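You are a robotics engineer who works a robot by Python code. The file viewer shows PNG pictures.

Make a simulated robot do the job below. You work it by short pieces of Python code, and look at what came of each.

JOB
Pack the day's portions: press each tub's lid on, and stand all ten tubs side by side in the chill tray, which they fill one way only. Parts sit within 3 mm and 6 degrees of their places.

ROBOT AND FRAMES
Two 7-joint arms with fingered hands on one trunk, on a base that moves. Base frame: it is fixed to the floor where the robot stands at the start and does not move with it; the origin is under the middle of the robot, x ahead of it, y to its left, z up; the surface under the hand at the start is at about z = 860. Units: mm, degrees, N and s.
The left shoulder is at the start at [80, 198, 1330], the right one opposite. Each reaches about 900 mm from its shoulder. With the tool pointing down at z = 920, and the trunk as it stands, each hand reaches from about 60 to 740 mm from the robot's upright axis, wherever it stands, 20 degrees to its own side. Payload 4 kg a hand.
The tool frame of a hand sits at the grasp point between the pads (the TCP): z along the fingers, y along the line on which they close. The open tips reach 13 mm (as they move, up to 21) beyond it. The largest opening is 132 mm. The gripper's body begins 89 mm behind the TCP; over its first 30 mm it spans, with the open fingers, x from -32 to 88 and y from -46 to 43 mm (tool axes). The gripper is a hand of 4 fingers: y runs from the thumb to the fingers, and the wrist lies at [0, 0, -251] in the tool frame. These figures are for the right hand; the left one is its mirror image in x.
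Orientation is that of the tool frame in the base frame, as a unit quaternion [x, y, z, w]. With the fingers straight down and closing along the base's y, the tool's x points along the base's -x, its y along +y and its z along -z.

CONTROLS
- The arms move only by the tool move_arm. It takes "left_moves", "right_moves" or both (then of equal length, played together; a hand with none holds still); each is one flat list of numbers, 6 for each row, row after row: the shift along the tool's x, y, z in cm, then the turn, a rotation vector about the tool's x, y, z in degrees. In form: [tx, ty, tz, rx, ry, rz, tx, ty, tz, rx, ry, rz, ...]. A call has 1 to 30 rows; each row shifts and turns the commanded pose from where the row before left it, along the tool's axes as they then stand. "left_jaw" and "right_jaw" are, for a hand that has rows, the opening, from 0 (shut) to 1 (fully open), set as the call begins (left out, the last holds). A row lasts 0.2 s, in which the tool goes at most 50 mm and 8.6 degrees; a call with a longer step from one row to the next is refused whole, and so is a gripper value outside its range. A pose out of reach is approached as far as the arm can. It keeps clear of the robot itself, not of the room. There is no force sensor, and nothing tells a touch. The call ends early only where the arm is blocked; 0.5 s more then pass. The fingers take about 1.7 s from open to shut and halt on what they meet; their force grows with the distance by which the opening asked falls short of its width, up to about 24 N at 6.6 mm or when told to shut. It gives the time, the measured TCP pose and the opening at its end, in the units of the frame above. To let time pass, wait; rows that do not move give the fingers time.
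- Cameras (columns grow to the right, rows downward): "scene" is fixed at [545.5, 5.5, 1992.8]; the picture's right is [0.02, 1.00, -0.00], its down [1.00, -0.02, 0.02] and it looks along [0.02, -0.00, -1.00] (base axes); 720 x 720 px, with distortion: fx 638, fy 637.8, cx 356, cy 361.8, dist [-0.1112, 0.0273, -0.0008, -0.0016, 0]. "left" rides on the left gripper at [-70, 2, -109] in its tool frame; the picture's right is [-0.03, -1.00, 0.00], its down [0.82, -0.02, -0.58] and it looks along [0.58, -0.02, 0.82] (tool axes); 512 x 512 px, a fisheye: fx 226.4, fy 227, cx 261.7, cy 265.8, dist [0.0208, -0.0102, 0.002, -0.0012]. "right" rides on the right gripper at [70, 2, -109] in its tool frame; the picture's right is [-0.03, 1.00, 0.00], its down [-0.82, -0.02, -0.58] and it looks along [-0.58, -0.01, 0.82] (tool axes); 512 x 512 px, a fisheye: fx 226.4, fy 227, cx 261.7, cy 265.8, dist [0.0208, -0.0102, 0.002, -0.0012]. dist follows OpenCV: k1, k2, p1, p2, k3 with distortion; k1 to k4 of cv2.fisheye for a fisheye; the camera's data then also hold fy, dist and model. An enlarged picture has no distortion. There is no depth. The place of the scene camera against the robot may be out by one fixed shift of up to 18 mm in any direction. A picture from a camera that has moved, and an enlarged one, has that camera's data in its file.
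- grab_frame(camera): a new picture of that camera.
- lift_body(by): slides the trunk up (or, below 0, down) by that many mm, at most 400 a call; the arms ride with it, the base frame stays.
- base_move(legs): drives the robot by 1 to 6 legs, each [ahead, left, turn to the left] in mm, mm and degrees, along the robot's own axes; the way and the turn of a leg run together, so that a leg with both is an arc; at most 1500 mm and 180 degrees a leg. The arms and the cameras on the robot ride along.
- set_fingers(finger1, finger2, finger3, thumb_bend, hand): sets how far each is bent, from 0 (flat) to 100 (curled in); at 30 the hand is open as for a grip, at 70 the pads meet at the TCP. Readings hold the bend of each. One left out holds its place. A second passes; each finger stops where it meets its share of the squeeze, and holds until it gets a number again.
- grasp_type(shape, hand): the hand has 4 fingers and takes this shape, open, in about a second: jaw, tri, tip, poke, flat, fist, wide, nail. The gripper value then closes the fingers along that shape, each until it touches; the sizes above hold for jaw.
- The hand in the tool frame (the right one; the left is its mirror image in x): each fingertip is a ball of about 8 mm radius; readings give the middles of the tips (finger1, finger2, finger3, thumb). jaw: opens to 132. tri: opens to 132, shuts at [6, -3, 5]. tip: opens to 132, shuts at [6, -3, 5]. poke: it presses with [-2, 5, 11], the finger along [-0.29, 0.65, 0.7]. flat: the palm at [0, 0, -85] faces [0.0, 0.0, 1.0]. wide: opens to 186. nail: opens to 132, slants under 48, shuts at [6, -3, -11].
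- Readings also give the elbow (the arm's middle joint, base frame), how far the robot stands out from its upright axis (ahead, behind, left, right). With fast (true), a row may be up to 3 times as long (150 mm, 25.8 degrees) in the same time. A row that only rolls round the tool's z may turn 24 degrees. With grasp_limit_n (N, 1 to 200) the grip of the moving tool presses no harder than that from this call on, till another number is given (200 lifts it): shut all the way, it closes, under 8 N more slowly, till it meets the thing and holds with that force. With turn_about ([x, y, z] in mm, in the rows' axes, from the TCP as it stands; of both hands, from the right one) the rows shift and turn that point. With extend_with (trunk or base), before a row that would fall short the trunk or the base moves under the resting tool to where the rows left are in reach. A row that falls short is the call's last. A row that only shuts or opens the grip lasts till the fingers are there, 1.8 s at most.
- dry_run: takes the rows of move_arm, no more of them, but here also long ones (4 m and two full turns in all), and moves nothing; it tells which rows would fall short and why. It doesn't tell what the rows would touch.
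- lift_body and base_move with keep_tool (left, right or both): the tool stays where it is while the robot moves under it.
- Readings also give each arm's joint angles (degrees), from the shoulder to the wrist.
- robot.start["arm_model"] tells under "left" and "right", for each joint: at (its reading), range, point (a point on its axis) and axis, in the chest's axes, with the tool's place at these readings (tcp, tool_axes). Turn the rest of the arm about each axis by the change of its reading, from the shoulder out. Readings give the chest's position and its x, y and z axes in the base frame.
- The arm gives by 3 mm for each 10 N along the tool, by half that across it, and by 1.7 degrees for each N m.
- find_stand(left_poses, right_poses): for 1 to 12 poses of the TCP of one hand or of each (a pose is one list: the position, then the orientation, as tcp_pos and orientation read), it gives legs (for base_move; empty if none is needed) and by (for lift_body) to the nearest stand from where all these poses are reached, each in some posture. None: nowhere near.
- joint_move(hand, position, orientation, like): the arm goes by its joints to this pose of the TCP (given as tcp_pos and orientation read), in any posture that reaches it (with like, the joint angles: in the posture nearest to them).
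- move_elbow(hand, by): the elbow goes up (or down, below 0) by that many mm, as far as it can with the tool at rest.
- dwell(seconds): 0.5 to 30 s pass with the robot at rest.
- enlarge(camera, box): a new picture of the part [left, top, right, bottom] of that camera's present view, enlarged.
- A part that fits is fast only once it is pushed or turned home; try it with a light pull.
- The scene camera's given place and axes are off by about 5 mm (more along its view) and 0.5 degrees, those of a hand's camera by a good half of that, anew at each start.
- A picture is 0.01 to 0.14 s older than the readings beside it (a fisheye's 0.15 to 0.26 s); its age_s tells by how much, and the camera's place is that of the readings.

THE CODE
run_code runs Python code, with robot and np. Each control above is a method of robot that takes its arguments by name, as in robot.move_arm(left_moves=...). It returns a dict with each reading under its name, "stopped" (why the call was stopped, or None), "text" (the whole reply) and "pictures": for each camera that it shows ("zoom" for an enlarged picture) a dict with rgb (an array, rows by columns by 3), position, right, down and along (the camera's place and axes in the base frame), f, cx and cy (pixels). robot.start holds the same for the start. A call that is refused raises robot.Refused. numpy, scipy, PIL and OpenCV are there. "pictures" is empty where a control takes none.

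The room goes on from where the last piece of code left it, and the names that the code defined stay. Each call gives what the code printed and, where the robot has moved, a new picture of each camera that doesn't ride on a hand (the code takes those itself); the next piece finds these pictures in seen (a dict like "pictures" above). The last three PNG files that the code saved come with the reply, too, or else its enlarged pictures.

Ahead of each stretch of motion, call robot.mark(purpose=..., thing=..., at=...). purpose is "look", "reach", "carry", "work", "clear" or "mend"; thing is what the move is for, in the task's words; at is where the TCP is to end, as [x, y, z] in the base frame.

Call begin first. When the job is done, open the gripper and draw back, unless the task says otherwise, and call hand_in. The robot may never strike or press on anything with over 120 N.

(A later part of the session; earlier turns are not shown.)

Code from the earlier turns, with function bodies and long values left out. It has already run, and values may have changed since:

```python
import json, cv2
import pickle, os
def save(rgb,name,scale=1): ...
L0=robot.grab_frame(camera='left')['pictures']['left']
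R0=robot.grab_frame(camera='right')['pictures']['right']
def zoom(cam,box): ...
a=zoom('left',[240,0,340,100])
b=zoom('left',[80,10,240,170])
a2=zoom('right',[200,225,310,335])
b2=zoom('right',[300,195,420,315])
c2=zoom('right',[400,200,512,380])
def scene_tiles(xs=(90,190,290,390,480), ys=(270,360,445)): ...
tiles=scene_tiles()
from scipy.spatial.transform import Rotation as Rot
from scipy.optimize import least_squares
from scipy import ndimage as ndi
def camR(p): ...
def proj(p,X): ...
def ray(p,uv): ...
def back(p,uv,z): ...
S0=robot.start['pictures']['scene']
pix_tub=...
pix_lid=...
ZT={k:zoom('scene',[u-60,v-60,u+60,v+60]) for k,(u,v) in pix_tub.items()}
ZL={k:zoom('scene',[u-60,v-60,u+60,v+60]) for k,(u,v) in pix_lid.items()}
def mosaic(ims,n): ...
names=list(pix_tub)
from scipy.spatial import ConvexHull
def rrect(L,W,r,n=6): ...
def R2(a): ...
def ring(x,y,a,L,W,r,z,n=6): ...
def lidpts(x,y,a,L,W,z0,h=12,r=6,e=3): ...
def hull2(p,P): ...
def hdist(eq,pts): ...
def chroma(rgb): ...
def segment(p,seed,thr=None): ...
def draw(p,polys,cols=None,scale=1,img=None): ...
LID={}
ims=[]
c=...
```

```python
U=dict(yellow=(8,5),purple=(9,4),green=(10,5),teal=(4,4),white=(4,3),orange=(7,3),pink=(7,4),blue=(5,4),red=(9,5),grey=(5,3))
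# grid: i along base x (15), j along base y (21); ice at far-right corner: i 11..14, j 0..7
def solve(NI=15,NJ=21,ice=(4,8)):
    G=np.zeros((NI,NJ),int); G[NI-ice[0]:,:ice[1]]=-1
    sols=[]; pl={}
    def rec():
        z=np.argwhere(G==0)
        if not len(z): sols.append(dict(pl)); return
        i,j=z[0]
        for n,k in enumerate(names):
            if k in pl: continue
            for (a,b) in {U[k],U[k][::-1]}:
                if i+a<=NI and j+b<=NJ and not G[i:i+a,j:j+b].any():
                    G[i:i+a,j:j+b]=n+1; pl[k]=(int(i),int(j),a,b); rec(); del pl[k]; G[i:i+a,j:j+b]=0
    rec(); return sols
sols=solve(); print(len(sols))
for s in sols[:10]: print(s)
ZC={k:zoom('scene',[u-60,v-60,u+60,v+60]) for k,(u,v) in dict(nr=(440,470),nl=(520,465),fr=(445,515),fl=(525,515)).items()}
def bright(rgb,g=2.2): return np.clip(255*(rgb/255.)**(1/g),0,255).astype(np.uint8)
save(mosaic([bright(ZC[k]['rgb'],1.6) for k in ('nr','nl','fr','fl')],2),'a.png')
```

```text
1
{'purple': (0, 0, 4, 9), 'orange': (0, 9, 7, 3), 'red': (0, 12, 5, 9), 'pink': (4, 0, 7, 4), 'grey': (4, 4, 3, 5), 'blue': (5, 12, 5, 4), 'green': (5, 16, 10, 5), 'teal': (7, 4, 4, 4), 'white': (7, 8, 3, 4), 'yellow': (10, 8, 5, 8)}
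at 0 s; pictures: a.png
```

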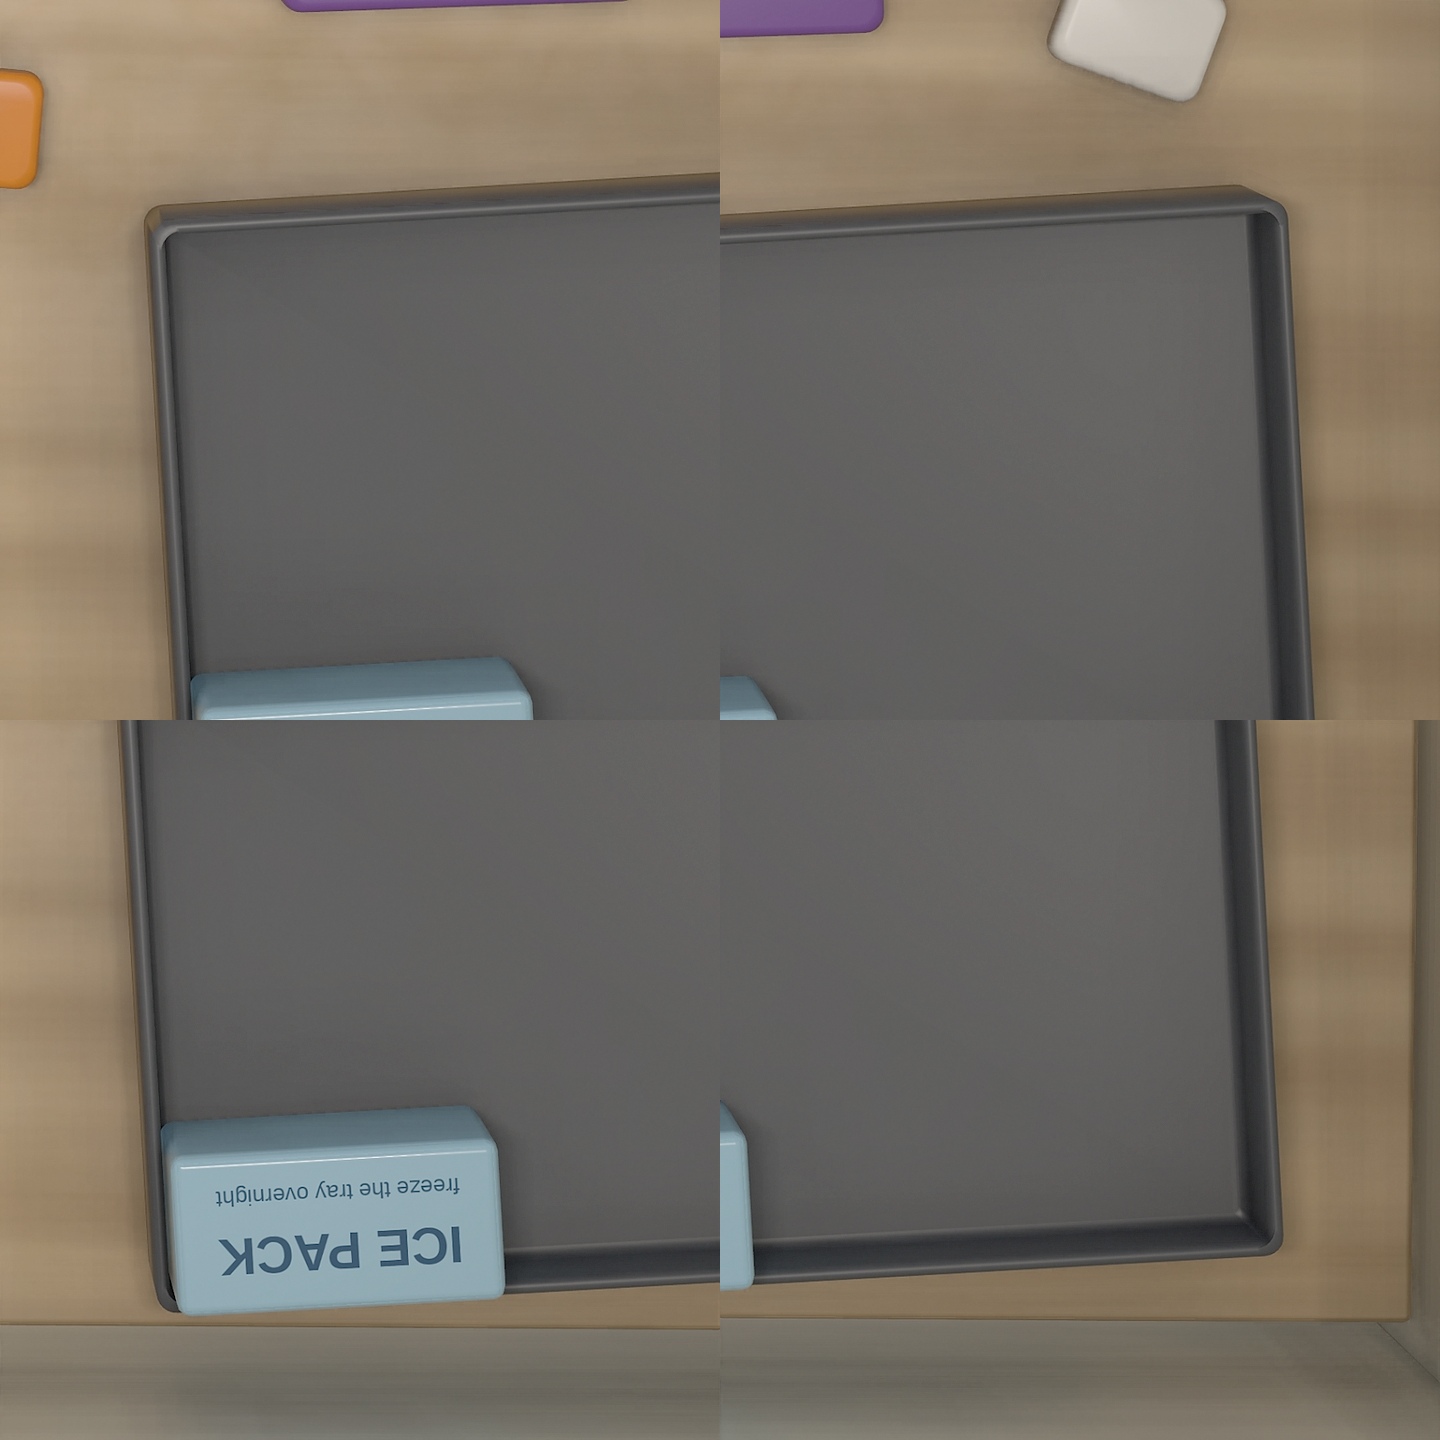

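```python
SOL=sols[0]
def zoom_at(cam,P,half,base=None):
    """enlarge around a world point"""
    base=base or (S0 if cam=='scene' else robot.grab_frame(camera=cam)['pictures'][cam])
    u,v=proj(base,P); n=720 if cam=='scene' else 512
    u=np.clip(u,half,n-half); v=np.clip(v,half,n-half)
    return zoom(cam,[round(u-half),round(v-half),round(u+half),round(v+half)])
h1=zoom('left',[400,62,470,132]); h2=zoom('left',[150,50,240,140]); h3=zoom('left',[80,55,150,125]); h4=zoom('left',[255,20,325,90])
h5=zoom('right',[290,305,360,375]); h6=zoom('right',[235,315,305,385]); h7=zoom('left',[95,200,185,290]); h8=zoom('left',[345,205,435,295]);h9=zoom('right',[50,240,130,320])
for h in (h1,h2,h3,h4,h5,h6,h7,h8,h9): print(h['f'],h['cx'],h['cy'])
save(mosaic([bright(h['rgb'],1.4) for h in (h1,h2,h3,h4,h5,h6,h7,h8,h9)],3),'a.png')
```

```text
373.9 -289.9 801.6
531.5 502.0 839.5
336.3 721.1 721.1
530.2 137.0 1023.6
1341.8 -166.2 -235.1
1409.2 197.6 -310.4
889.7 825.4 360.4
863.2 -332.5 334.3
717.6 980.9 188.9
at 0 s; pictures: a.png
```

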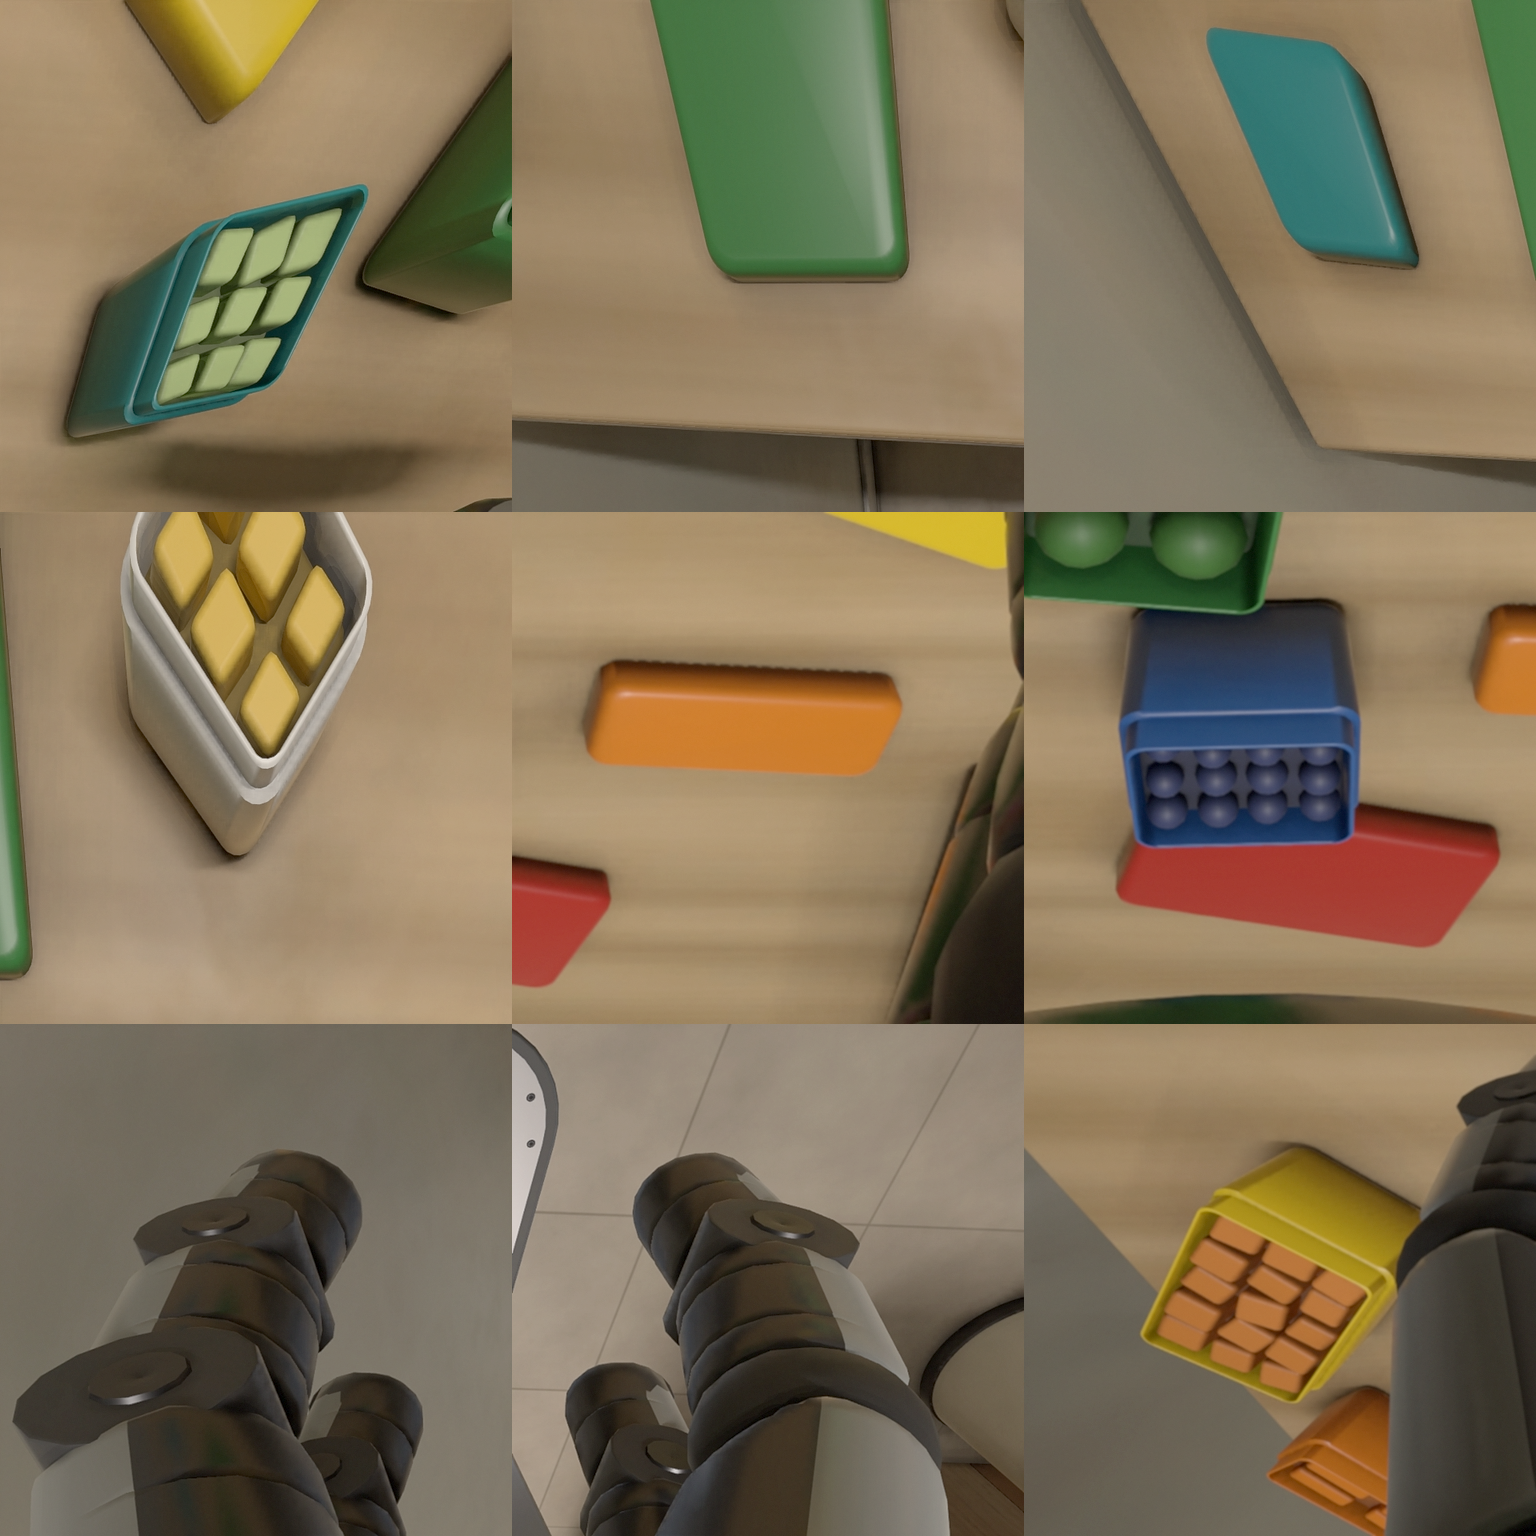

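```python
lib=r'''
def rr_samples(L,W,r,step=2.0,corners=True):
    # param list independent of small L,W changes: (kind, idx, t)
    out=[]
    for s,(ln) in enumerate((W,L,W,L)):
        n=max(int((ln-2*r)/step),3)
        out+=[(0,s,t) for t in (np.arange(n)+.5)/n*2-1]
        if corners: out+=[(1,s,t) for t in (0.25,0.5,0.75)]
    return np.array(out)
def rr_eval(S,L,W,r):
    kind,s,t=S.T
    a=np.pi/2*(s+kind*t); n=np.stack([np.cos(a),np.sin(a)],-1)
    si=s.astype(int); hx,hy=L/2-r,W/2-r
    cx=np.where(kind==1,np.array([hx,-hx,-hx,hx])[si],np.where(si%2==0,np.array([hx,0,-hx,0])[si],t*hx))
    cy=np.where(kind==1,np.array([hy,hy,-hy,-hy])[si],np.where(si%2==1,np.array([0,hy,0,-hy])[si],t*hy))
    return np.stack([cx,cy],-1),n
def rr_sdf(q,L,W,r):
    d=np.abs(q)-[L/2-r,W/2-r]
    return np.linalg.norm(np.maximum(d,0),axis=-1)+np.minimum(d.max(-1),0)-r
def poseT(x,y,z,a,rx=0,ry=0):
    T=np.eye(4); T[:3,:3]=Rot.from_rotvec(np.radians([rx,ry,0])).as_matrix()@Rot.from_euler('z',a,degrees=True).as_matrix(); T[:3,3]=x,y,z; return T
def app(T,P): return np.asarray(P)@T[:3,:3].T+T[:3,3]
def hits_prism(P,C,L,W,r,z0,z1,eps=0.15):
    # local coords; does the segment P->C pass through the prism?
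    d=C-P; d=d/np.linalg.norm(d,axis=1,keepdims=True)
    dz=np.where(np.abs(d[:,2])<1e-6,1e-6,d[:,2])
    ta=(z0+eps-P[:,2])/dz; tb=(z1-eps-P[:,2])/dz
    t0=np.maximum(np.minimum(ta,tb),0); t1=np.minimum(np.maximum(ta,tb),np.linalg.norm(C-P,axis=1))
    tt=t0[:,None]+(t1-t0)[:,None]*np.linspace(0,1,24)
    q=P[:,None,:2]+tt[...,None]*d[:,None,:2]
    return (t1>t0)&(rr_sdf(q,L,W,r).min(1)<-eps)
def prep(p):
    if '_f' not in p:
        f=np.sqrt(p['rgb'].astype(np.float32)/255.)
        p['_f']=cv2.GaussianBlur(f,(0,0),0.7)
    return p['_f']
def search(p,uv,nrm,w,sign=0,sig=None,along=2):
    f=prep(p); H,Wd=f.shape[:2]
    s=np.arange(-w-1,w+1.01,0.25); tg=np.stack([-nrm[:,1],nrm[:,0]],-1)
    acc=0
    for a in np.linspace(-along,along,5):
        q=(uv+a*tg)[:,None,:]+s[None,:,None]*nrm[:,None,:]
        acc=acc+cv2.remap(f,q[...,0].astype(np.float32),q[...,1].astype(np.float32),cv2.INTER_LINEAR,borderMode=cv2.BORDER_REPLICATE)
    acc=acc/5; g=(acc[:,4:]-acc[:,:-4]); sc=s[2:-2]
    m=np.linalg.norm(g,axis=-1)
    if sign: m=m*(g.sum(-1)*sign>0)
    pk=np.zeros_like(m,bool); pk[:,1:-1]=(m[:,1:-1]>=m[:,:-2])&(m[:,1:-1]>m[:,2:])
    score=m*pk*np.exp(-.5*(sc/(sig or w))**2)
    i=np.clip(score.argmax(1),1,m.shape[1]-2); ar=np.arange(len(i))
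    a,b,c=m[ar,i-1],m[ar,i],m[ar,i+1]
    off=sc[i]+0.25*np.clip(0.5*(a-c)/np.minimum(a-2*b+c,-1e-9),-1,1)
    ok=(score[ar,i]>0.006)&(uv[:,0]>w)&(uv[:,0]<Wd-w-1)&(uv[:,1]>w)&(uv[:,1]<H-w-1)
    return off,b,ok
'''
exec(lib)
# rough check of camera agreement
print('teal from scene', back(S0,pix_tub['teal'],905).round(1))
print('teal from right', back(b2,[(110,183),(247,150),(238,266),(110,285)],905).mean(0).round(1))
print('teal from left', back(c,[(243,204),(374,178),(287,366),(174,388)],905).mean(0).round(1))
print('table corner left', back(b,[(219,332)],860).round(1), back(tiles[(480,270)],[(0,0)],860).round(1))
print(back(S0,[(585,279),(94,278),(97,552),(581,556)],860).round(1))
print(back(R0,[(30,206)],860))
```

```text
teal from scene [[478.7   1.2 905. ]]
teal from right [486.  -14.9 905. ]
Traceback (most recent call last):
  File "code10", line 60, in <module>
    print('teal from left', back(c,[(243,204),(374,178),(287,366),(174,388)],905).mean(0).round(1))
                            ~~~~^^^^^^^^^^^^^^^^^^^^^^^^^^^^^^^^^^^^^^^^^^^^^^^^^
  File "code6", line 35, in back
    d=ray(p,uv); o=np.asarray(p['position']); t=(z-o[2])/d[:,2]
  File "code6", line 22, in ray
    x=(uv[:,0]-p['cx'])/p['f']; y=(uv[:,1]-p['cy'])/p.get('fy',p['f'])
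               ~^^^^^^
IndexError: only integers, slices (`:`), ellipsis (`...`), numpy.newaxis (`None`) and integer or boolean arrays are valid indices
at 0 s; pictures: none, as the robot has not moved
```

```python
_,_,_,La,Lb,Lc,Ra,Rb,Rc=pickle.load(open('t0.pkl','rb'))
for z in (895,900,905,910,915):
    print(z,'right', back(Rb,[(110,183),(247,150),(238,266),(110,285)],z).mean(0).round(1),'left', back(Lc,[(243,204),(374,178),(287,366),(174,388)],z).mean(0).round(1))
print('table corner left', back(Lb,[(219,332)],860).round(1))
print(back(S0,[(585,279),(94,278),(97,552),(581,556)],860).round(1))
print(back(R0,[(30,206)],860))
# fingertips in scene camera
st=robot.start
def Tof(pos,q):
    T=np.eye(4); T[:3,:3]=Rot.from_quat(q).as_matrix(); T[:3,3]=pos; return T
ims=[]
FZ={}
for hnd in ('left','right'):
    T=Tof(st[hnd+'_tcp_pos'],st[hnd+'_orientation'])
    tips=app(T,st[hnd+'_fingertips'])
    for pair in ((0,1),(2,3)):
        z=zoom_at('scene',tips[list(pair)].mean(0),40); FZ[hnd,pair]=z
        ims.append(draw(z,[ring(*tips[i][:2],0,16,16,8,tips[i][2]) for i in pair],img=bright(z['rgb'],1.5)))
save(mosaic(ims,2),'a.png')
```

```text
895 right [491.7 -10.4 895. ] left [490.3 -19.4 895. ]
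900 right [488.8 -12.6 900. ] left [488.7 -14.8 900. ]
905 right [486.  -14.9 905. ] left [487.  -10.3 905. ]
910 right [483.1 -17.2 910. ] left [485.3  -5.7 910. ]
915 right [480.2 -19.4 915. ] left [483.6  -1.2 915. ]
table corner left [[433.  397.2 860. ]]
[[ 425.5  418.3  860. ]
 [ 405.4 -467.3  860. ]
 [ 906.4 -479.5  860. ]
 [ 930.5  408.   860. ]]
[[ 417.51166166 -471.68722496  860.        ]]
at 0 s; pictures: a.png
```

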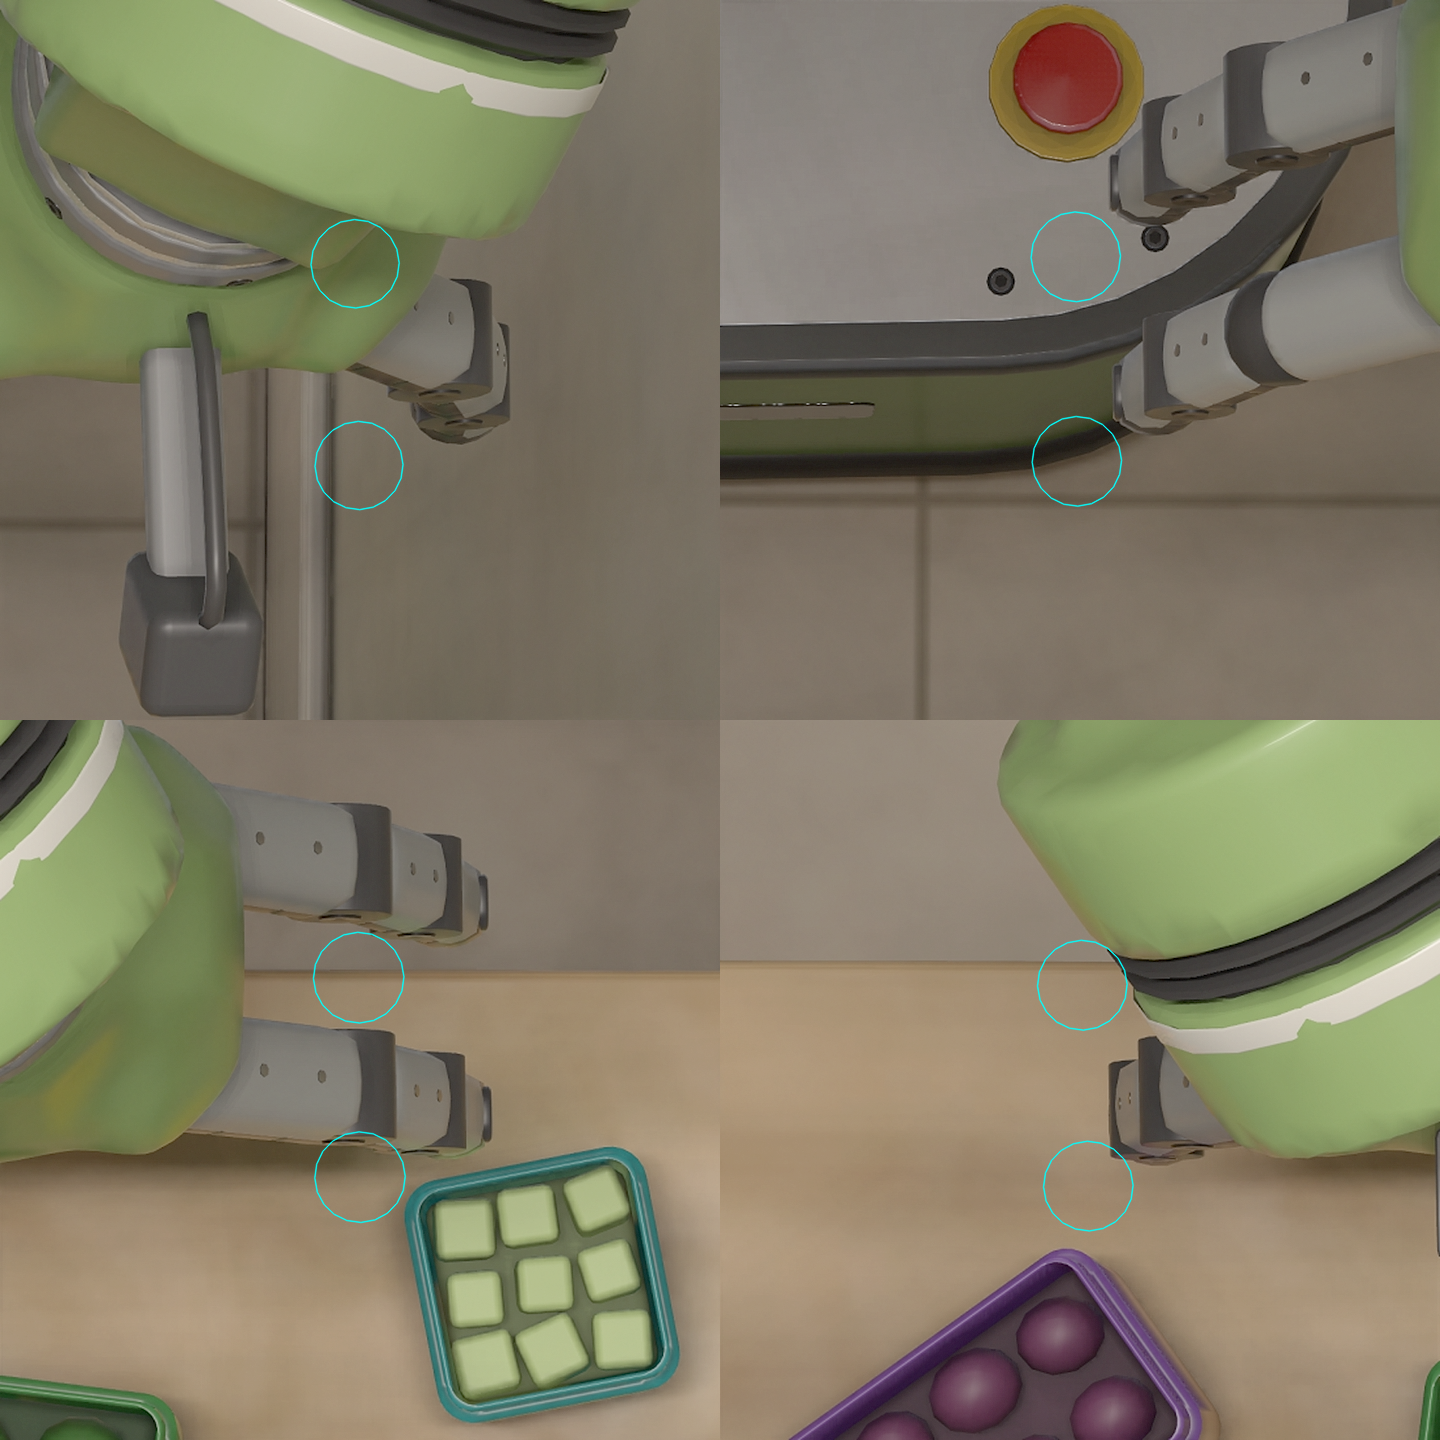

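```python
lib2=r'''
G=dict(u=12.15,g=1.4,gl=1.4,H=43.,hb=35.,s=2.2,t=1.3,r=6.,b=0.5,h=11.,e=3.5,zt=860.)
CAL=dict(scene=np.array([11.,-15,0,0,0,0]),left=np.zeros(6),right=np.zeros(6))
def cal(p,cam,c=None,extra=None):
    c=CAL[cam] if c is None else c
    R=camR(p).T; q=dict(p)
    if cam=='scene':
        R2_=Rot.from_rotvec(np.radians(c[3:])).as_matrix()@R
        # rotation about the table centre keeps shift and turn apart
        piv=np.array([660.,-40,880]); Rr=Rot.from_rotvec(np.radians(c[3:])).as_matrix()
        pos=piv+Rr@(np.asarray(p['position'])-piv)+c[:3]
    else:
        pos=np.asarray(p['position'])+R@c[:3]; R2_=R@Rot.from_rotvec(np.radians(c[3:])).as_matrix()
    if extra is not None:
        pos=pos+extra[:3]; R2_=Rot.from_rotvec(np.radians(extra[3:])).as_matrix()@R2_
    q['position']=pos; q['right'],q['down'],q['along']=R2_.T
    return q
def dims(k,kind,G=G):
    g=G['gl'] if kind=='lid' else G['g']
    return U[k][0]*G['u']-g,U[k][1]*G['u']-g
def curve(kind,k,cv,S,G,C):
    """local points and local tangents of one model edge; C camera in local coords"""
    L,W=dims(k,'lid' if cv in('lt','lb') else 'tub',G); r=G['r']
    c,n=rr_eval(S,L,W,r); tg=np.c_[-n[:,1],n[:,0],np.zeros(len(n))]
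    ztop=G['h'] if kind=='lid' else G['hb']+G['h']
    if cv=='lt':
        e=G['e']; base=np.c_[c+n*(r-e),np.full(len(n),ztop-e)]
        d=C-base; a=(d[:,:2]*n).sum(1); ph=np.arctan2(-a,d[:,2])+np.arcsin(np.clip(e/np.hypot(a,d[:,2]),-1,1))
        ph=np.maximum(ph,0)
        return base+e*np.c_[n*np.cos(ph)[:,None],np.sin(ph)],tg,n
    ins,z={'ro':(G['s'],G['H']),'ri':(G['s']+G['t'],G['H']),'so':(0,G['hb']),'si':(G['s'],G['hb']),'bo':(G['b'],0.),'lb':(0,ztop-G['h'])}[cv]
    return np.c_[c+n*(r-ins),np.full(len(n),z)],tg,n
def visible(kind,k,cv,P,n,C,G):
    d=C-P; fac=(d[:,:2]*n).sum(1)/np.linalg.norm(d,axis=1); L,W=dims(k,'tub',G)
    if cv in('ro','ri'): return np.ones(len(P),bool)
    if cv=='lt': return fac<-0.01
    if cv in('lb','bo','si'): return fac>0.02
    if cv=='so': return ~hits_prism(P,C,L-2*G['s']+1,W-2*G['s']+1,G['r']-G['s'],G['hb'],G['H']+.5)
CV=dict(tub=('ro','ri','so','bo'),lid=('lt','lb'),full=('lt','bo'))
def model_edges(p,kind,k,T,G=G,cvs=None,step=2.0):
    C=app(np.linalg.inv(T),p['position']); out=[]
    for cv in cvs or CV[kind]:
        S=rr_samples(*dims(k,kind,G),G['r'],step)
        P,tg,n=curve(kind,k,cv,S,G,C); v=visible(kind,k,cv,P,n,C,G)
        if v.any(): out.append((cv,S[v],app(T,P[v]),tg[v]@T[:3,:3].T))
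    return out
def dots(p,items,scale=1,g=1.4,img=None,G=G):
    im=bright(p['rgb'],g) if img is None else img
    if scale!=1 and img is None: im=cv2.resize(im,None,fx=scale,fy=scale,interpolation=cv2.INTER_CUBIC)
    for kind,k,T in items:
        for cv,S,P,tg in model_edges(p,kind,k,T,G):
            if ((P-p['position'])@p['along']).min()<=1: continue
            col={'ro':(0,255,255),'ri':(255,255,0),'so':(255,0,255)}.get(cv,(0,255,255))
            for q in (proj(p,P)+.5)*scale-.5:
                if abs(q).max()<5000: cv2.circle(im,tuple(np.round(q*16).astype(int)),10,col,-1,cv2.LINE_AA,4)
    return im
'''
exec(lib2)
LID['pink']=np.array([802,-434,-1,83.5,47.])
ang=dict(yellow=-51,purple=-57,green=-7,teal=9,white=50,orange=25,pink=91,blue=90,red=102,grey=55)
OBJ={}
for k in names:
    q=back(cal(S0,'scene'),pix_tub[k],900)[0]; OBJ['tub',k]=np.array([q[0],q[1],ang[k]])
    OBJ['lid',k]=np.array([LID[k][0]+11,LID[k][1]-15,LID[k][2]])
def objT(key,v=None,G=G):
    v=OBJ[key] if v is None else v
    return poseT(v[0],v[1],G['zt'],v[2])
# rim corners picked from the mosaics (pixel in the 460 px crops)
rim=dict(yellow=[(50,272),(274,63),(397,194),(178,406)],purple=[(36,278),(325,68),(413,188),(123,400)],green=[(151,18),(349,39),(304,446),(106,426)],
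 teal=[(142,172),(290,143),(320,295),(171,326)],white=[(208,147),(325,240),(260,322),(143,229)],orange=[(115,139),(212,96),(320,328),(228,375)],
 pink=[(80,166),(360,153),(366,305),(85,316)],blue=[(128,161),(326,157),(329,316),(131,317)],red=[(34,186),(376,105),(416,292),(73,366)],grey=[(174,148),(329,248),(277,330),(124,232)])
for k in names:
    w=back(cal(ZT[k],'scene'),np.array(rim[k])+130,903)[:,:2]
    e1=(w[1]-w[0]+w[2]-w[3])/2; e2=(w[3]-w[0]+w[2]-w[1])/2
    e=e1 if np.linalg.norm(e1)>np.linalg.norm(e2) else e2
    OBJ['tub',k]=np.r_[w.mean(0),np.degrees(np.arctan2(e[1],e[0]))]
    print(k,OBJ['tub',k].round(1),np.linalg.norm(e1).round(1),np.linalg.norm(e2).round(1))
ims=[dots(cal(ZT[k],'scene'),[('tub',k,objT(('tub',k)))],scale=1.5)[195:885,195:885] for k in ('yellow','orange','grey','red')]
save(mosaic(ims,2),'a.png')
allit=[(kd,k,objT((kd,k))) for kd,k in OBJ]
ims=[dots(cal(h,cm),allit) for h,cm in ((h1,'left'),(h2,'left'),(h3,'left'),(h4,'left'),(h5,'right'),(h6,'right'),(h9,'right'),(Ra,'right'),(Rb,'right'))]
save(mosaic(ims,3),'b.png')
```

```text
yellow [ 554.8 -389.7  132.2] 90.8 53.9
purple [ 528.4 -240.1  124.8] 103.8 43.1
green [ 565.  -120.7   -7.6] 57.0 117.3
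teal [490.5 -13.6   9.8] 43.3 44.4
white [520.9 145.   50.4] 43.1 30.1
orange [ 680.9 -418.9   23.8] 31.5 77.6
pink [ 641.1 -257.4   91.3] 81.7 44.0
blue [ 696.2 -108.1   89.6] 57.0 45.4
red [ 763.6 -281.8  101.6] 103.7 55.5
grey [ 861.9 -225.2   56. ] 54.5 29.1
at 0 s; pictures: a.png, b.png
```

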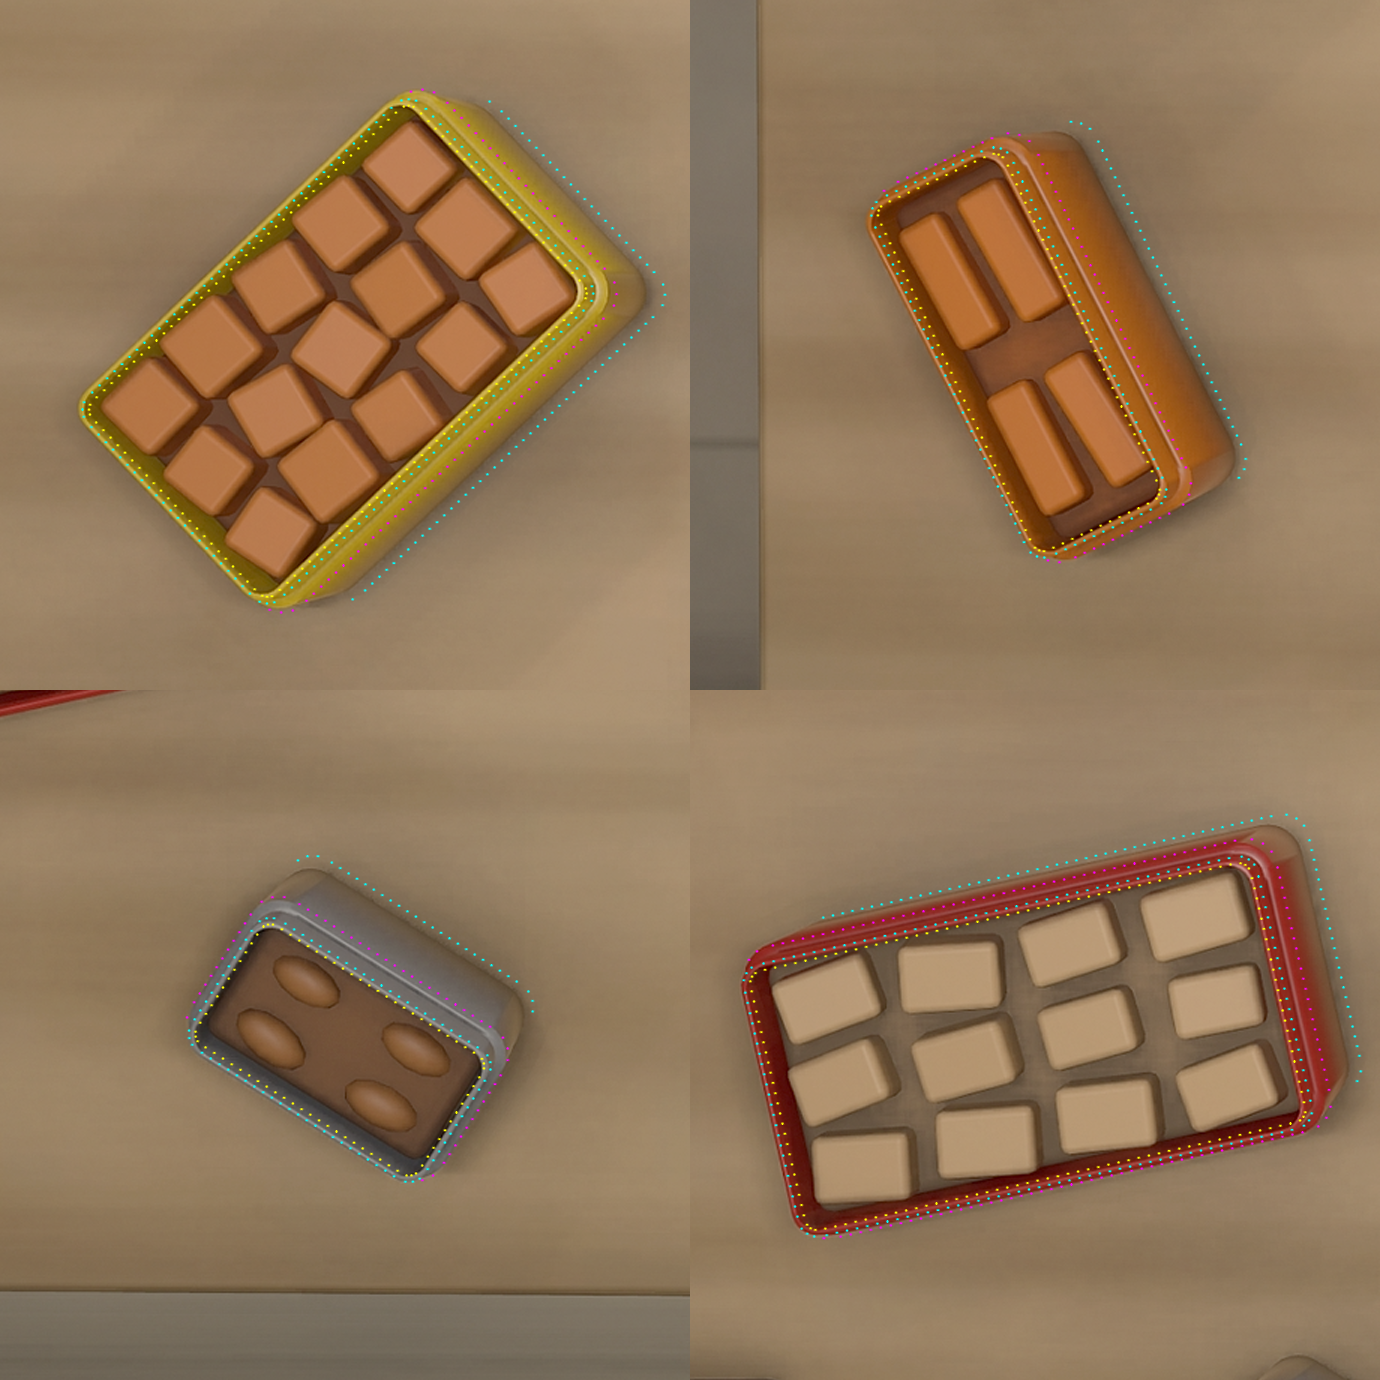

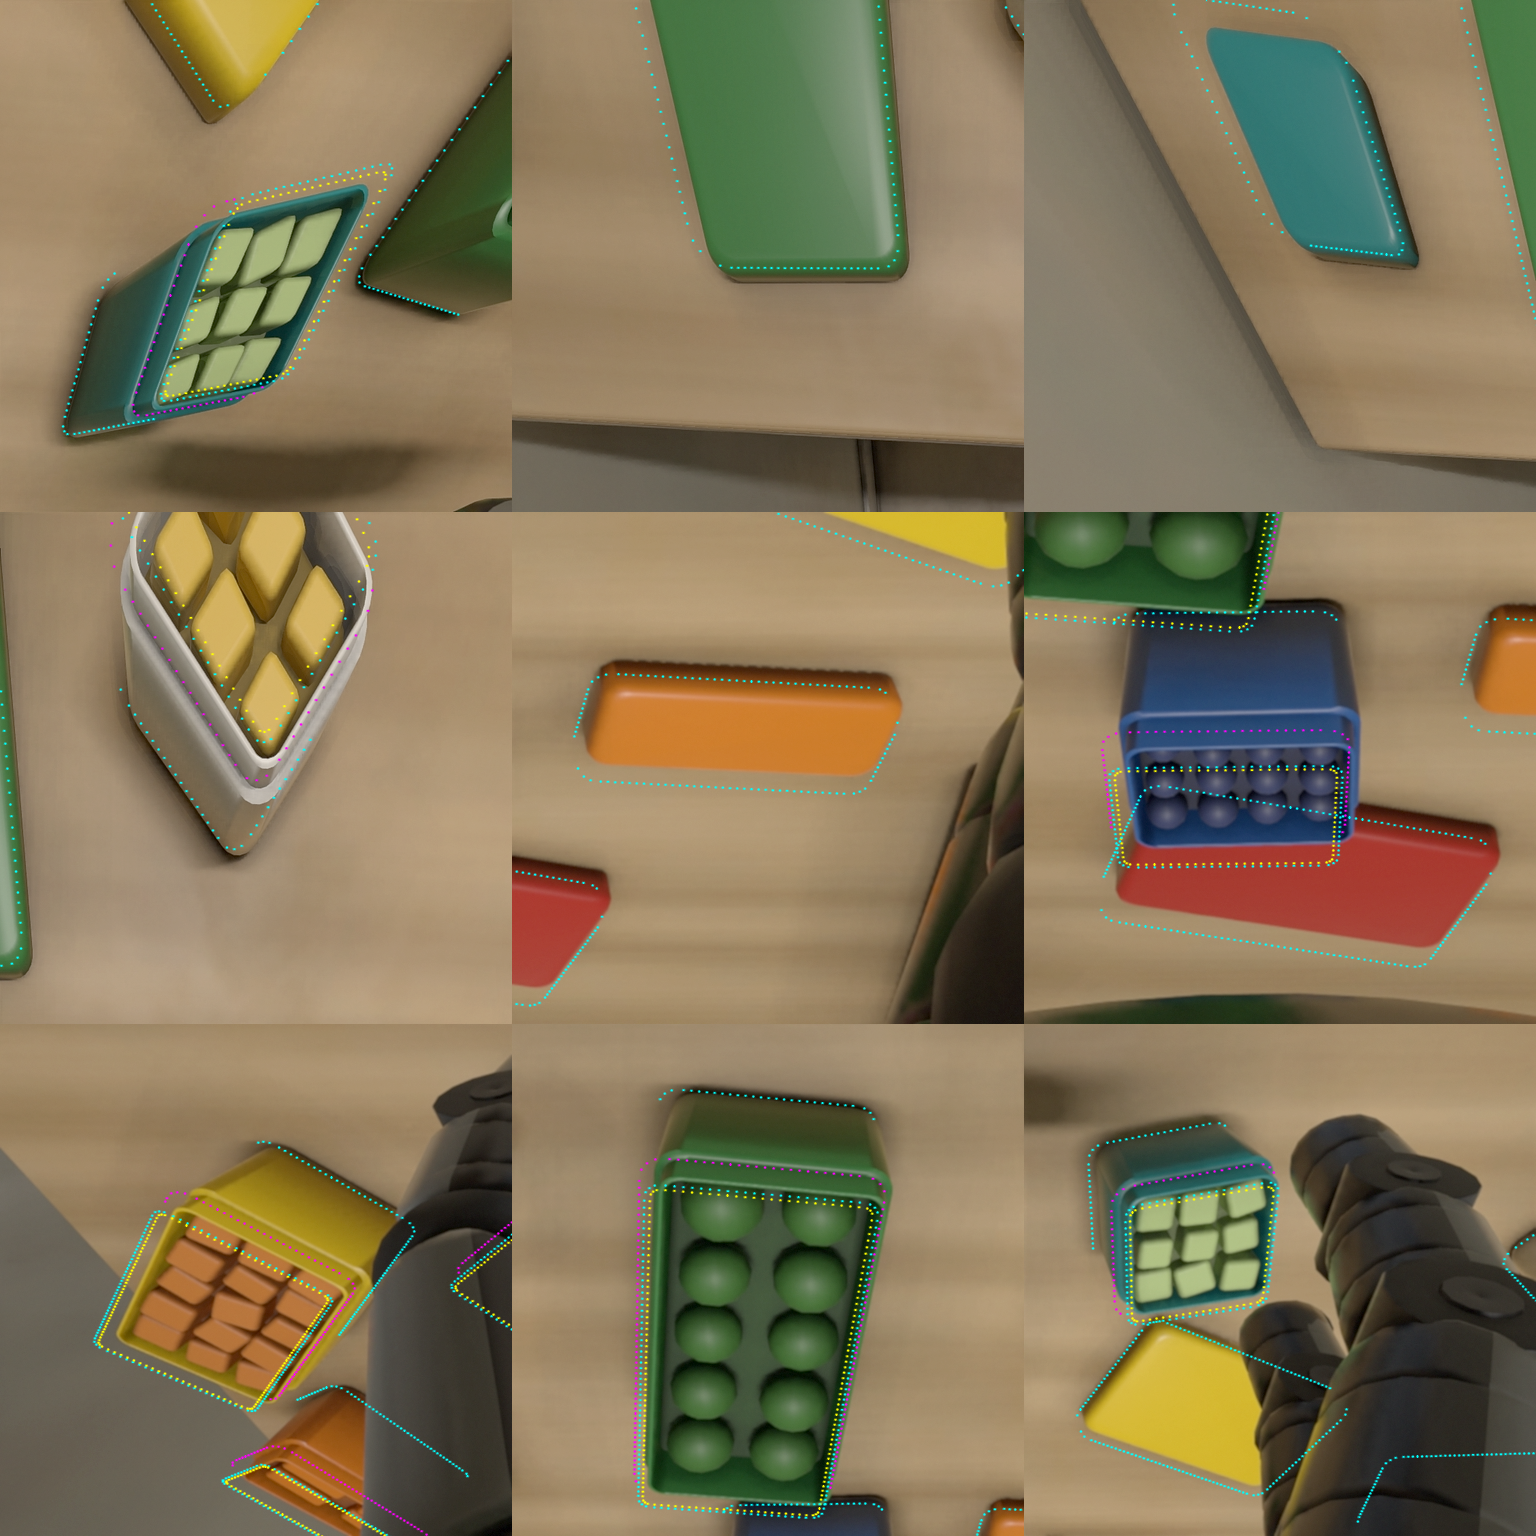

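```python
lib3=r'''
import copy, time
def segdist(P,C,A,B):
    # distance between segments P->C (many) and A->B, by sampling A->B
    d=C-P; l2=(d*d).sum(1); best=np.full(len(P),1e9)
    for s in np.linspace(0,1,24):
        X=A+(B-A)*s; t=np.clip(((X-P)*d).sum(1)/l2,0,1)
        best=np.minimum(best,np.linalg.norm(P+t[:,None]*d-X,axis=1))
    return best
def hand_occl(P,C,Tt,tips):
    Ti=np.linalg.inv(Tt); P=app(Ti,P); C=app(Ti,C); o=np.zeros(len(P),bool)
    for t in np.asarray(tips):
        sg=np.sign(t[1]); kn=np.array([t[0],sg*(0.45*abs(t[1])+32),-45.]); ba=np.array([t[0],sg*32,-85.])
        o|=segdist(P,C,t,t+[0,0,-15])<10.0
        o|=segdist(P,C,t+[0,0,-15],kn)<14; o|=segdist(P,C,kn,ba)<15
    o|=hits_prism(P,np.broadcast_to(C,P.shape),74,96,10,-250,-84)
    return o
def height(kind,G=G): return {'tub':G['H'],'lid':G['h'],'full':G['hb']+G['h']}[kind]
class Shot:
    """pictures taken from one standing pose; items: {key: T or None}"""
    def __init__(s,cam,pics,keys,st=None,name='',sig=1.0):
        s.cam=cam; s.pics=pics; s.keys=list(keys); s.st=st; s.name=name; s.extra=np.zeros(6); s.sig=sig; s.skip=set()
    def tool(s,h): return Tof(s.st[h+'_tcp_pos'],s.st[h+'_orientation'])
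def OT(key,OBJ,G):
    v=OBJ[key]
    if len(v)==3: return poseT(v[0],v[1],G['zt'],v[2])
    return poseT(v[0],v[1],v[3],v[2],v[4],v[5])
def collect(sh,wmm,only=None,step=2.0,wmin=1.5,wmax=30):
    obs=[]
    for p0 in sh.pics:
        prep(p0); p=cal(p0,sh.cam,extra=sh.extra); C=p['position']; n=p['rgb'].shape[0]
        for key in sh.keys:
            if (only and key not in only) or key in sh.skip or key[0] not in CV: continue
            T=OT(key,OBJ,G)
            for cv,S,P,tg in model_edges(p,key[0],key[1],T,G,step=step):
                if (key,cv) in sh.skip or cv in sh.skip: continue
                uv=proj(p,P); ok=((P-C)@p['along']>5)&(uv>3).all(1)&(uv<n-4).all(1)
                if not ok.any(): continue
                S,P,tg,uv=S[ok],P[ok],tg[ok],uv[ok]; occ=np.zeros(len(P),bool)
                for k2 in sh.keys:
                    if k2==key: continue
                    T2=OT(k2,OBJ,G)
                    if np.linalg.norm(T2[:2,3]-T[:2,3])>260: continue
                    Ti=np.linalg.inv(T2); L,W=dims(k2[1],k2[0])
                    occ|=hits_prism(app(Ti,P),np.broadcast_to(app(Ti,C),P.shape),L+1,W+1,G['r'],0,height(k2[0])+.5)
                if sh.st is not None:
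                    for h in ('left','right'):
                        if sh.cam in (h,'scene'): occ|=hand_occl(P,C,sh.tool(h),sh.st[h+'_fingertips'])
                if occ.all(): continue
                S,P,tg,uv=S[~occ],P[~occ],tg[~occ],uv[~occ]
                d=proj(p,P+tg*.2)-uv; d/=np.linalg.norm(d,axis=1,keepdims=True); nr=np.c_[d[:,1],-d[:,0]]
                sc=np.median(p['f']/((P-C)@p['along']))   # px per mm
                w=float(np.clip(wmm*sc,wmin,wmax))
                off,m,ok=search(p0,uv,nr,w)
                if ok.sum(): obs.append(dict(sh=sh,p0=p0,key=key,cv=cv,S=S[ok],tgt=(uv+nr*off[:,None])[ok],nr=nr[ok],w=np.minimum(m[ok]/0.03,1)*CW.get(cv,1)/sh.sig,sc=sc))
    return obs
CW=dict(bo=0.4,lb=0.6,so=0.6)
GS=dict(u=(12,1),g=(1.2,1),gl=(1.2,1),H=(42,10),hb=(34,10),s=(2,2),t=(1.2,1),r=(6,2),b=(2,3),h=(11,4),e=(3.5,1),zt=(860,5))
def resid(o,OBJ,G,CAL,ex):
    p=cal(o['p0'],o['sh'].cam,CAL[o['sh'].cam],ex); T=OT(o['key'],OBJ,G)
    P,_,_=curve(o['key'][0],o['key'][1],o['cv'],o['S'],G,app(np.linalg.inv(T),p['position']))
    return ((proj(p,app(T,P))-o['tgt'])*o['nr']).sum(1)
def adjust(shots,wmm,freeG=(),freeCAL=(),freeOBJ=(),freeEX=(),iters=3,obs=None,only=None,pri={},exsig=(0.3,0.05),fs=0.7,extra_res=None,step=2.0):
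    obs=obs if obs is not None else sum([collect(s,wmm,only,step) for s in shots],[])
    idx=[('G',k,0) for k in freeG]+[('C',k,i) for k in freeCAL for i in range(6)]+[('O',k,i) for k in freeOBJ for i in range(len(OBJ[k]))]+[('E',s,i) for s in freeEX for i in range(6)]
    def get(t,k,i): return G[k] if t=='G' else CAL[k][i] if t=='C' else OBJ[k][i] if t=='O' else k.extra[i]
    def add(t,k,i,d):
        if t=='G': G[k]+=d
        elif t=='C': CAL[k][i]+=d
        elif t=='O': OBJ[k][i]+=d
        else: k.extra[i]+=d
    def prior(t,k,i):
        if t=='G': return GS[k]
        if t=='C': return (0,(12 if i<3 else .4) if k=='scene' else (2 if i<3 else .25))
        if t=='E': return (0,exsig[0] if i<3 else exsig[1])
        if k in pri: return (pri[k][0][i],pri[k][1][i])
        return (OBJ[k][i],30)
    N=len(idx)
    for it in range(iters):
        A=np.zeros((N,N)); bb=np.zeros(N); allr=[]
        for o in obs:
            r0=resid(o,OBJ,G,CAL,o['sh'].extra); o['r']=r0; allr.append(r0)
            js=[j for j,(t,k,i) in enumerate(idx) if t=='G' or (t=='C' and k==o['sh'].cam) or (t=='O' and k==o['key']) or (t=='E' and k is o['sh'])]
            if not js: continue
            J=np.zeros((len(r0),len(js)))
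            for c_,j in enumerate(js):
                add(*idx[j],1e-3); J[:,c_]=(resid(o,OBJ,G,CAL,o['sh'].extra)-r0)/1e-3; add(*idx[j],-1e-3)
            f_=max(fs,0.35*wmm*o['sc']); w=o['w']**2/(1+(r0/f_)**2)/4
            A[np.ix_(js,js)]+=J.T@(J*w[:,None]); bb[js]-=J.T@(w*r0)
        for j,x in enumerate(idx):
            m,s=prior(*x); A[j,j]+=1/s**2; bb[j]+=(m-get(*x))/s**2
        if extra_res is not None:
            r0=extra_res(); J=np.zeros((len(r0),N))
            for j in range(N):
                add(*idx[j],1e-3); J[:,j]=(extra_res()-r0)/1e-3; add(*idx[j],-1e-3)
            A+=J.T@J; bb-=J.T@r0
        d=np.linalg.solve(A,bb)
        for j,x in enumerate(idx): add(*x,d[j])
    r=np.concatenate(allr) if allr else np.zeros(1); sd=np.sqrt(np.diag(np.linalg.inv(A)))
    return dict(n=len(r),med=float(np.median(np.abs(r))),sd={(t,k if t!='E' else k.name,i):s for (t,k,i),s in zip(idx,sd)},obs=obs)
def show(sh,i,scale=1,keys=None,g=1.4):
    p=cal(sh.pics[i],sh.cam,extra=sh.extra)
    return dots(p,[(k[0],k[1],OT(k,OBJ,G)) for k in (keys or sh.keys) if k[0] in CV],scale=scale,g=g)
def rG(): return {k:round(float(v),2) for k,v in G.items()}
'''
exec(lib3)
np.set_printoptions(suppress=True,precision=2,linewidth=160)
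G.update(u=12.0,g=1.2,gl=1.2,H=41.,hb=33.,b=2.5,s=1.6)
old=cal(S0,'scene'); CAL['scene'][:]=[9,-14,-14,0,0,0]
for key,v in OBJ.items():
    z=903 if key[0]=='tub' else 866
    uv=proj(old,[v[0],v[1],z]); v[:2]=back(cal(S0,'scene'),uv,z-2*(key[0]=='tub'))[0,:2]
keys0=list(OBJ)
SS=[]
for k in names:
    for kd,Z in (('tub',ZT),('lid',ZL)):
        s=Shot('scene',[Z[k]],[(kd,k)],None,kd+k); SS.append(s)
t0=time.time()
for w in (2,1.2,.8):
    r=adjust(SS,w,freeOBJ=keys0,iters=2,step=3); print(r['n'],r['med'],time.time()-t0)
SL=Shot('left',[h1,h2,h3,h4],keys0,robot.start,'L0'); SR=Shot('right',[h5,h6,h9,Ra,Rb],keys0,robot.start,'R0')
save(mosaic([show(SL,i) for i in range(4)]+[show(SR,i) for i in range(5)],3),'b.png')
```

```text
3219 1.4919858304437141 0.31210851669311523
3218 1.0976748577520041 0.4371607303619385
3180 0.7938040184040012 0.5469069480895996
at 0 s; pictures: b.png
```

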